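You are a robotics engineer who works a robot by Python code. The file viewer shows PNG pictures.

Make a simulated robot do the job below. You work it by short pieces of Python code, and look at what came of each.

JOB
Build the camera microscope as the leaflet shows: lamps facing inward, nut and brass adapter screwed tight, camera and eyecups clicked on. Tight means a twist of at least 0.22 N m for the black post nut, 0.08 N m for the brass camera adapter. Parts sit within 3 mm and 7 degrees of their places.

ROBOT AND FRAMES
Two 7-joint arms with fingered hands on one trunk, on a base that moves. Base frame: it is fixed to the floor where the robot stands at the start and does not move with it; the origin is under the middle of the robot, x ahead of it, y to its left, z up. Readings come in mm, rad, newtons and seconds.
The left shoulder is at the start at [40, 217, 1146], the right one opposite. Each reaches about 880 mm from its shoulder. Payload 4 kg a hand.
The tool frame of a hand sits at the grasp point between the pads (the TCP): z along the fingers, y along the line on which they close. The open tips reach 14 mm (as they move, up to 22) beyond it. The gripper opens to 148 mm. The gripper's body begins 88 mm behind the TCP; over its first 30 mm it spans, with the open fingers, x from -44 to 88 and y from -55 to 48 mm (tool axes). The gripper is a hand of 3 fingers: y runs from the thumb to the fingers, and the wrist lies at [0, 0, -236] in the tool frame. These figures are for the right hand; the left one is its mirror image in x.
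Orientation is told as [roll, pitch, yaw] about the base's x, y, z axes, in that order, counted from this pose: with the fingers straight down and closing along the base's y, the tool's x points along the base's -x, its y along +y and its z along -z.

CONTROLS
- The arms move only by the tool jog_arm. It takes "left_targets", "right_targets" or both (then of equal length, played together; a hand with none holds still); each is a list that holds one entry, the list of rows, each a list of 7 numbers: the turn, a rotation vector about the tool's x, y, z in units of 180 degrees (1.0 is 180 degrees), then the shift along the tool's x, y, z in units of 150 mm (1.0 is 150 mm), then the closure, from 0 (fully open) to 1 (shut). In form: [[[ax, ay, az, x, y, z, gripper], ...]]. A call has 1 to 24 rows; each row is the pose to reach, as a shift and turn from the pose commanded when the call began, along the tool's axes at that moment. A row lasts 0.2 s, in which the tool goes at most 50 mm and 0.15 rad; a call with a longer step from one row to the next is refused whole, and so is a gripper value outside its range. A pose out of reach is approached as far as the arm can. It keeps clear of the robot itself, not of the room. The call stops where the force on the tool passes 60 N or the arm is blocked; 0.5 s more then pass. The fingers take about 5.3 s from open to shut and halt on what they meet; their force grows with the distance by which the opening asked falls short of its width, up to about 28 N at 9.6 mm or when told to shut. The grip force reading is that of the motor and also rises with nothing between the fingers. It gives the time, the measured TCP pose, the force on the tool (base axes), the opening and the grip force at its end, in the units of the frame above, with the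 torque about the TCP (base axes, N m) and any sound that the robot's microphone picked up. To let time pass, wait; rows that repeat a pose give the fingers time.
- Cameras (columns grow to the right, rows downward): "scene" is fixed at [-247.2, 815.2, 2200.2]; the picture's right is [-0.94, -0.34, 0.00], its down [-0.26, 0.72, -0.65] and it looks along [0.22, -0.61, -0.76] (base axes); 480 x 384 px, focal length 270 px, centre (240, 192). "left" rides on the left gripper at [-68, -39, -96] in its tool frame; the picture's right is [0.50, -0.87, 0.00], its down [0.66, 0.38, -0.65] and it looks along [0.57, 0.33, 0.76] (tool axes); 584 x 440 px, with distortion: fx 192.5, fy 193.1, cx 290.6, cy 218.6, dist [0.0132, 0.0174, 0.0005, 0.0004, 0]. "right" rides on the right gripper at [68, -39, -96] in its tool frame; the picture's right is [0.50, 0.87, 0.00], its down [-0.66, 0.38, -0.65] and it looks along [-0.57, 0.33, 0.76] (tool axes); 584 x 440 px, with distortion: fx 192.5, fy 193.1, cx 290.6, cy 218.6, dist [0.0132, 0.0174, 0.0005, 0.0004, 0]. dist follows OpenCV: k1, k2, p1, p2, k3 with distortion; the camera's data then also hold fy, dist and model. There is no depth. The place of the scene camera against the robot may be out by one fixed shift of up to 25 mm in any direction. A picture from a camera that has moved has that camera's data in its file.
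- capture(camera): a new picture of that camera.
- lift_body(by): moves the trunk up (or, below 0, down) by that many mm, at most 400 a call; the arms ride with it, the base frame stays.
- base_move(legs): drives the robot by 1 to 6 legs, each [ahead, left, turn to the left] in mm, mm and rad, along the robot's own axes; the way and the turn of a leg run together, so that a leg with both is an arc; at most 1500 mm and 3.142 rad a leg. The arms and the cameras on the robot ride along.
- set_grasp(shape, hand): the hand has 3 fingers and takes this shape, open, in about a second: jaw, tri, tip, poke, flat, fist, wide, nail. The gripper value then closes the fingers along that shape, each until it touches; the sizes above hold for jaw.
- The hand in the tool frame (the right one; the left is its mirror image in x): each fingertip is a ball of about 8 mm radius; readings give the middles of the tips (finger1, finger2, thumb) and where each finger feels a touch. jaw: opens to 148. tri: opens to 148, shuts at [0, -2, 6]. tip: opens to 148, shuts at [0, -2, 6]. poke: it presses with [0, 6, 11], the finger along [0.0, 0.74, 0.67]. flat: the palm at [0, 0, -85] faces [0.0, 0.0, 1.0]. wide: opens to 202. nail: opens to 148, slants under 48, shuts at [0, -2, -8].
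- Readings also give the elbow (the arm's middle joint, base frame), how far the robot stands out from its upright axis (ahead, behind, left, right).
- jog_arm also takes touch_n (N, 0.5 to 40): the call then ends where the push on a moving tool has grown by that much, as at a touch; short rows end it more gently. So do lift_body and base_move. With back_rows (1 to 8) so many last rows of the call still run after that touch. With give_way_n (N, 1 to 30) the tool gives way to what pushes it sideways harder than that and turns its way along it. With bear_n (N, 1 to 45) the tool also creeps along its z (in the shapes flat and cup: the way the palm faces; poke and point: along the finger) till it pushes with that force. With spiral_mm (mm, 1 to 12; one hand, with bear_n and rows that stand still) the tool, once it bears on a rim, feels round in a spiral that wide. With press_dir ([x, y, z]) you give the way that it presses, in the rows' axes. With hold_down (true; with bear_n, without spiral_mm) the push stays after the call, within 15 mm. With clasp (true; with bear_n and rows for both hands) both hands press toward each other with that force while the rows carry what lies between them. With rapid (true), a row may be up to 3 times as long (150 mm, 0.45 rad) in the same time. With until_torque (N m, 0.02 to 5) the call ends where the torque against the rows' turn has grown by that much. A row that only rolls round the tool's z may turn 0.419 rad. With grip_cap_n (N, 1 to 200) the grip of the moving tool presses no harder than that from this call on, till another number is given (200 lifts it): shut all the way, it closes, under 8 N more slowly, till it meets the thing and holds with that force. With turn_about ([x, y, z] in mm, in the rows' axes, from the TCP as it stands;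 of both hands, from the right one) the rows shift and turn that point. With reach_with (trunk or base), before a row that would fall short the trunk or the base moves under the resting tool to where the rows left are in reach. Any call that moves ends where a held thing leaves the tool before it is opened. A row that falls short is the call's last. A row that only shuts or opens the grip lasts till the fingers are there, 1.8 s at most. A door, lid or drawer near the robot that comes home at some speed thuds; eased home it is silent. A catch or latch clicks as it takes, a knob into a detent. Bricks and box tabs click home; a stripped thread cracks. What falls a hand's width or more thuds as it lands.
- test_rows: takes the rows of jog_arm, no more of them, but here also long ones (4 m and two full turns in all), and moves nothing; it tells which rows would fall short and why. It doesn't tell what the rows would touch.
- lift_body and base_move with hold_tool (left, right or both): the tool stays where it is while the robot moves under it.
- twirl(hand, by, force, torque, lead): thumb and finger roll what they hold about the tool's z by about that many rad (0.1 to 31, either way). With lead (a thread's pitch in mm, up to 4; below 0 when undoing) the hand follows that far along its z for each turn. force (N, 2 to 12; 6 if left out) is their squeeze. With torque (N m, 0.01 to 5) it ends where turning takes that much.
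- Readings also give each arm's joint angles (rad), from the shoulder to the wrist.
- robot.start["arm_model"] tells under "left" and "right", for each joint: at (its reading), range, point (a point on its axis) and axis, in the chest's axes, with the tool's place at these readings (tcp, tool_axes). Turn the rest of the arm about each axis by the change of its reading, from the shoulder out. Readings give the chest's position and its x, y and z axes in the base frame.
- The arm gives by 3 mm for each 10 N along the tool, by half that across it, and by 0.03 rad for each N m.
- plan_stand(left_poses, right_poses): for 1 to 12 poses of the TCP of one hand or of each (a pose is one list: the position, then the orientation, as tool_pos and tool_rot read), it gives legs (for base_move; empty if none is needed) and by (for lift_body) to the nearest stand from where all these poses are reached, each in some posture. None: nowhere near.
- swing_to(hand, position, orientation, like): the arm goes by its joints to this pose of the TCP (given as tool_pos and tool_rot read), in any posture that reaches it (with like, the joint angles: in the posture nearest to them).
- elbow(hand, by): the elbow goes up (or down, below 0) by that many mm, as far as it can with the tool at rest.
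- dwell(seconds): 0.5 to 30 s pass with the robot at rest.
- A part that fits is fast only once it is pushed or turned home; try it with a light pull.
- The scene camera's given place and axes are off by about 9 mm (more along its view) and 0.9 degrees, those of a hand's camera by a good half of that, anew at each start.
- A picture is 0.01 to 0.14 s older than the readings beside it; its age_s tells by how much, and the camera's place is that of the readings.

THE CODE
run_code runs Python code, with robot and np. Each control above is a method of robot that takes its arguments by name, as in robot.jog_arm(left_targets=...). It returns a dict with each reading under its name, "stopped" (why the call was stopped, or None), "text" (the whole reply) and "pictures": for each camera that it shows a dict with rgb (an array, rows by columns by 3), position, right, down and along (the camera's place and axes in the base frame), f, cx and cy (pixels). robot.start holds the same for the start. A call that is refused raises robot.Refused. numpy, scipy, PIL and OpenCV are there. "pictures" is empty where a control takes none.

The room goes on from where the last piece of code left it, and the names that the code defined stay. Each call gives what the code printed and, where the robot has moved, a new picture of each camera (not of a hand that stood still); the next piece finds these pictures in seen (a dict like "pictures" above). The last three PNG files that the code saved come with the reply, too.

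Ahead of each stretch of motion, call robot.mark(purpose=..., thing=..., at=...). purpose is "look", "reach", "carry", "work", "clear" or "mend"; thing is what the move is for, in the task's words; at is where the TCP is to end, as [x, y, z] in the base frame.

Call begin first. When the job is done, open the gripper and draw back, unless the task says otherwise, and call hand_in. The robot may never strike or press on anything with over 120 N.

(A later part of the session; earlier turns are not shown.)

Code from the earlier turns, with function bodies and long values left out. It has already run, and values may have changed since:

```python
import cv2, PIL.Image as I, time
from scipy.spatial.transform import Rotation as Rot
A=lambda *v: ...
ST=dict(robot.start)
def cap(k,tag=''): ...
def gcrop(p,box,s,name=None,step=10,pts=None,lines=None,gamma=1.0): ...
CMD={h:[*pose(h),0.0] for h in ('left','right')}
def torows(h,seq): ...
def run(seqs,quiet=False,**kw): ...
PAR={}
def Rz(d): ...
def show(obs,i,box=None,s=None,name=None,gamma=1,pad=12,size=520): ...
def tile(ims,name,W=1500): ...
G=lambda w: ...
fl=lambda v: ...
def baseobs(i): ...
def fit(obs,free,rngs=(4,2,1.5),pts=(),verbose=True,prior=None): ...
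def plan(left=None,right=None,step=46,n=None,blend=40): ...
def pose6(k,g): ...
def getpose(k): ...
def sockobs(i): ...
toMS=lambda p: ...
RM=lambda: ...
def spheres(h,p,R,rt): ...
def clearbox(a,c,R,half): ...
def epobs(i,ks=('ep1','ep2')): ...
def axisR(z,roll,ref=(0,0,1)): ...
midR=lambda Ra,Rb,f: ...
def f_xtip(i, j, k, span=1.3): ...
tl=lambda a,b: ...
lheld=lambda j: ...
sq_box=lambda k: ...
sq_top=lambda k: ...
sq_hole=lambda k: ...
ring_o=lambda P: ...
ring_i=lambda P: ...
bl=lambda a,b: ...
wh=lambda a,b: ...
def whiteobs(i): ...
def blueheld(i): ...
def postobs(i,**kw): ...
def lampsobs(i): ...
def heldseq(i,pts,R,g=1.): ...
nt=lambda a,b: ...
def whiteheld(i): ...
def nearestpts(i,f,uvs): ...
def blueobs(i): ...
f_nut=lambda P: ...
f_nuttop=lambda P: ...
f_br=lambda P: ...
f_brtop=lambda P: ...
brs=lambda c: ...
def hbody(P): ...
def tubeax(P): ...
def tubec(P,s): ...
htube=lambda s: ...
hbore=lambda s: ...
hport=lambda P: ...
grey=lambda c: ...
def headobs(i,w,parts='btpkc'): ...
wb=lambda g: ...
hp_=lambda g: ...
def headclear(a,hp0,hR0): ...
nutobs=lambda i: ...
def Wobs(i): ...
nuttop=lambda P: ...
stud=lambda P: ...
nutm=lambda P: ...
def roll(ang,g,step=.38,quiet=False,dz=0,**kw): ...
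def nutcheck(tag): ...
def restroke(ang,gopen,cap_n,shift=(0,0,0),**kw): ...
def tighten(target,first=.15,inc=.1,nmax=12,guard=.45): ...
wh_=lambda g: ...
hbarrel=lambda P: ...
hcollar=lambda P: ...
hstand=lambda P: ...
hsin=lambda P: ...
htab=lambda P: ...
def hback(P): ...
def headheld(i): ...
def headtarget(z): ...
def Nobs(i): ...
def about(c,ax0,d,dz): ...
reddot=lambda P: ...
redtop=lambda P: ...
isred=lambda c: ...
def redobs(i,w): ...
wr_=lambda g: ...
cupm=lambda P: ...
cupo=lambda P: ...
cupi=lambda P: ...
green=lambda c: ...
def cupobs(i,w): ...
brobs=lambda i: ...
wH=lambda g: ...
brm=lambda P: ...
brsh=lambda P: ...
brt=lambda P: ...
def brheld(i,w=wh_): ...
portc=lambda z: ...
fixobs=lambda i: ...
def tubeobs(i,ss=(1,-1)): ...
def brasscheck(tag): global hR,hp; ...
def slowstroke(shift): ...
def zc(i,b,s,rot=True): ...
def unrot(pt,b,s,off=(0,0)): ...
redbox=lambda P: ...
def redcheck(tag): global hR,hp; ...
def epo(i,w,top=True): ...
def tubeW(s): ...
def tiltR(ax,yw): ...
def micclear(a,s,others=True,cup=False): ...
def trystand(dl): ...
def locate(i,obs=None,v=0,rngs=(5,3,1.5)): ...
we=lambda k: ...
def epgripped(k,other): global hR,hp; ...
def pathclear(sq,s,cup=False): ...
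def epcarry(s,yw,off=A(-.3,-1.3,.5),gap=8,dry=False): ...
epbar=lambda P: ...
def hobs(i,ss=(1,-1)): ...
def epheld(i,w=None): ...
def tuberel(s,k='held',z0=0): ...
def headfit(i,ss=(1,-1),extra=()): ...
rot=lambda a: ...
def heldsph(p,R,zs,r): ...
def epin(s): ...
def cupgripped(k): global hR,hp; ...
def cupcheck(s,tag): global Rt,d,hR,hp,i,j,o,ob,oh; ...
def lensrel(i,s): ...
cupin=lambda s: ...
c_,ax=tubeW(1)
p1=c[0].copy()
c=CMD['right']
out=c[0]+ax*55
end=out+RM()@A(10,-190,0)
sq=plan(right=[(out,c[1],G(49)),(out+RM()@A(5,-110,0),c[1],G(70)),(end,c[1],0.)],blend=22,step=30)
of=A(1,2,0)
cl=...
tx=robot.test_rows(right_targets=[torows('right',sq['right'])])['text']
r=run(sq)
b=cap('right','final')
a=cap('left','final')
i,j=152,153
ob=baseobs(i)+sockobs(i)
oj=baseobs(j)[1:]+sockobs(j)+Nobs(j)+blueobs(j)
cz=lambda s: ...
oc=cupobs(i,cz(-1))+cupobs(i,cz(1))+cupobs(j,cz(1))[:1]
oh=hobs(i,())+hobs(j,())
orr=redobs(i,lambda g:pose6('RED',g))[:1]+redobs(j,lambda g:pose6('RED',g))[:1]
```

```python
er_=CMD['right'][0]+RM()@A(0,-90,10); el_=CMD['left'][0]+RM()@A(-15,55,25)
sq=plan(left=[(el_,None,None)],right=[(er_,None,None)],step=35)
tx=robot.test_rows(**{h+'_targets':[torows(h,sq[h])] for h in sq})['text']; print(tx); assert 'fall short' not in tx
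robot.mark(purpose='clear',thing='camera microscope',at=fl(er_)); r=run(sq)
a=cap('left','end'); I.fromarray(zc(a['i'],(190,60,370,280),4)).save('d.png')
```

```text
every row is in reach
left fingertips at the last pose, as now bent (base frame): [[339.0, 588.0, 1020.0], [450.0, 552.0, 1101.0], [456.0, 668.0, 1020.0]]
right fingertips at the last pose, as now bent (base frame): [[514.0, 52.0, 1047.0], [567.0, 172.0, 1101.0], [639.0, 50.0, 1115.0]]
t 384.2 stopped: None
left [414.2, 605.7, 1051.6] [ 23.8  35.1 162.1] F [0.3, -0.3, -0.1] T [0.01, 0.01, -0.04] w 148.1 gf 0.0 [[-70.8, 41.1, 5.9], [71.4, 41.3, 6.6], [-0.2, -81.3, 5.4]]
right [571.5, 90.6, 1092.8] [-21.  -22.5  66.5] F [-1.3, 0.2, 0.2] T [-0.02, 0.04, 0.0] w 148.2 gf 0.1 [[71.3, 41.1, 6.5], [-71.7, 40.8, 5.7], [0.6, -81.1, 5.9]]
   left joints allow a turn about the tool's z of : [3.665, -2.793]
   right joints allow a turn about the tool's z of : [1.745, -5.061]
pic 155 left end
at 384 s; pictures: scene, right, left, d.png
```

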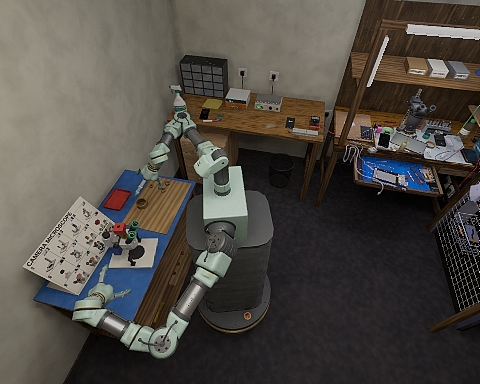

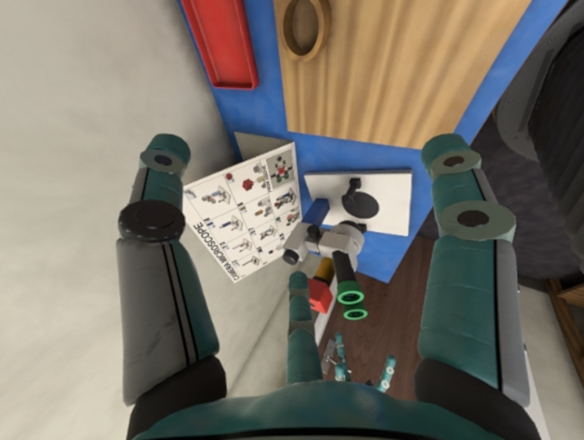

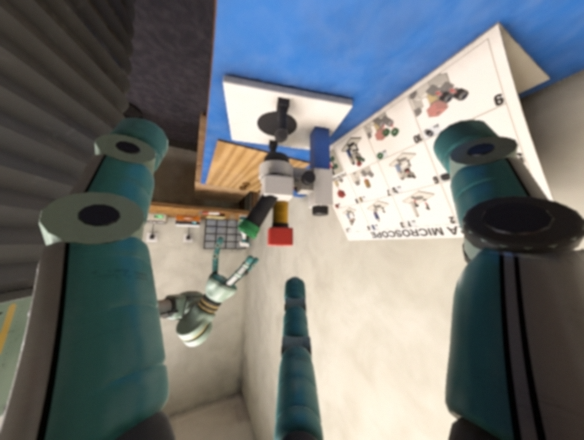

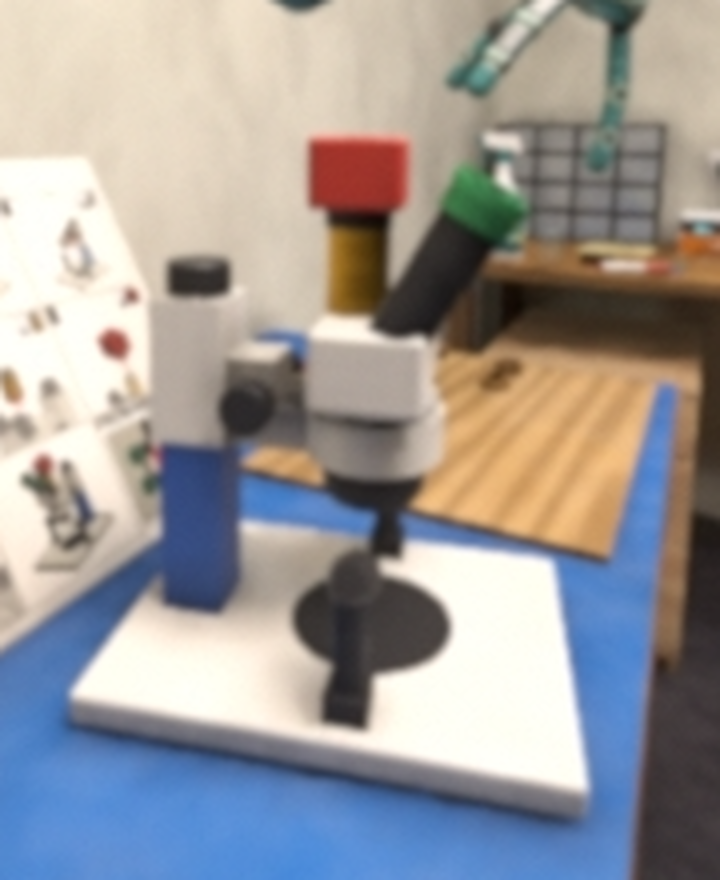

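Request:
hand_in()

```text
Handed in.
```

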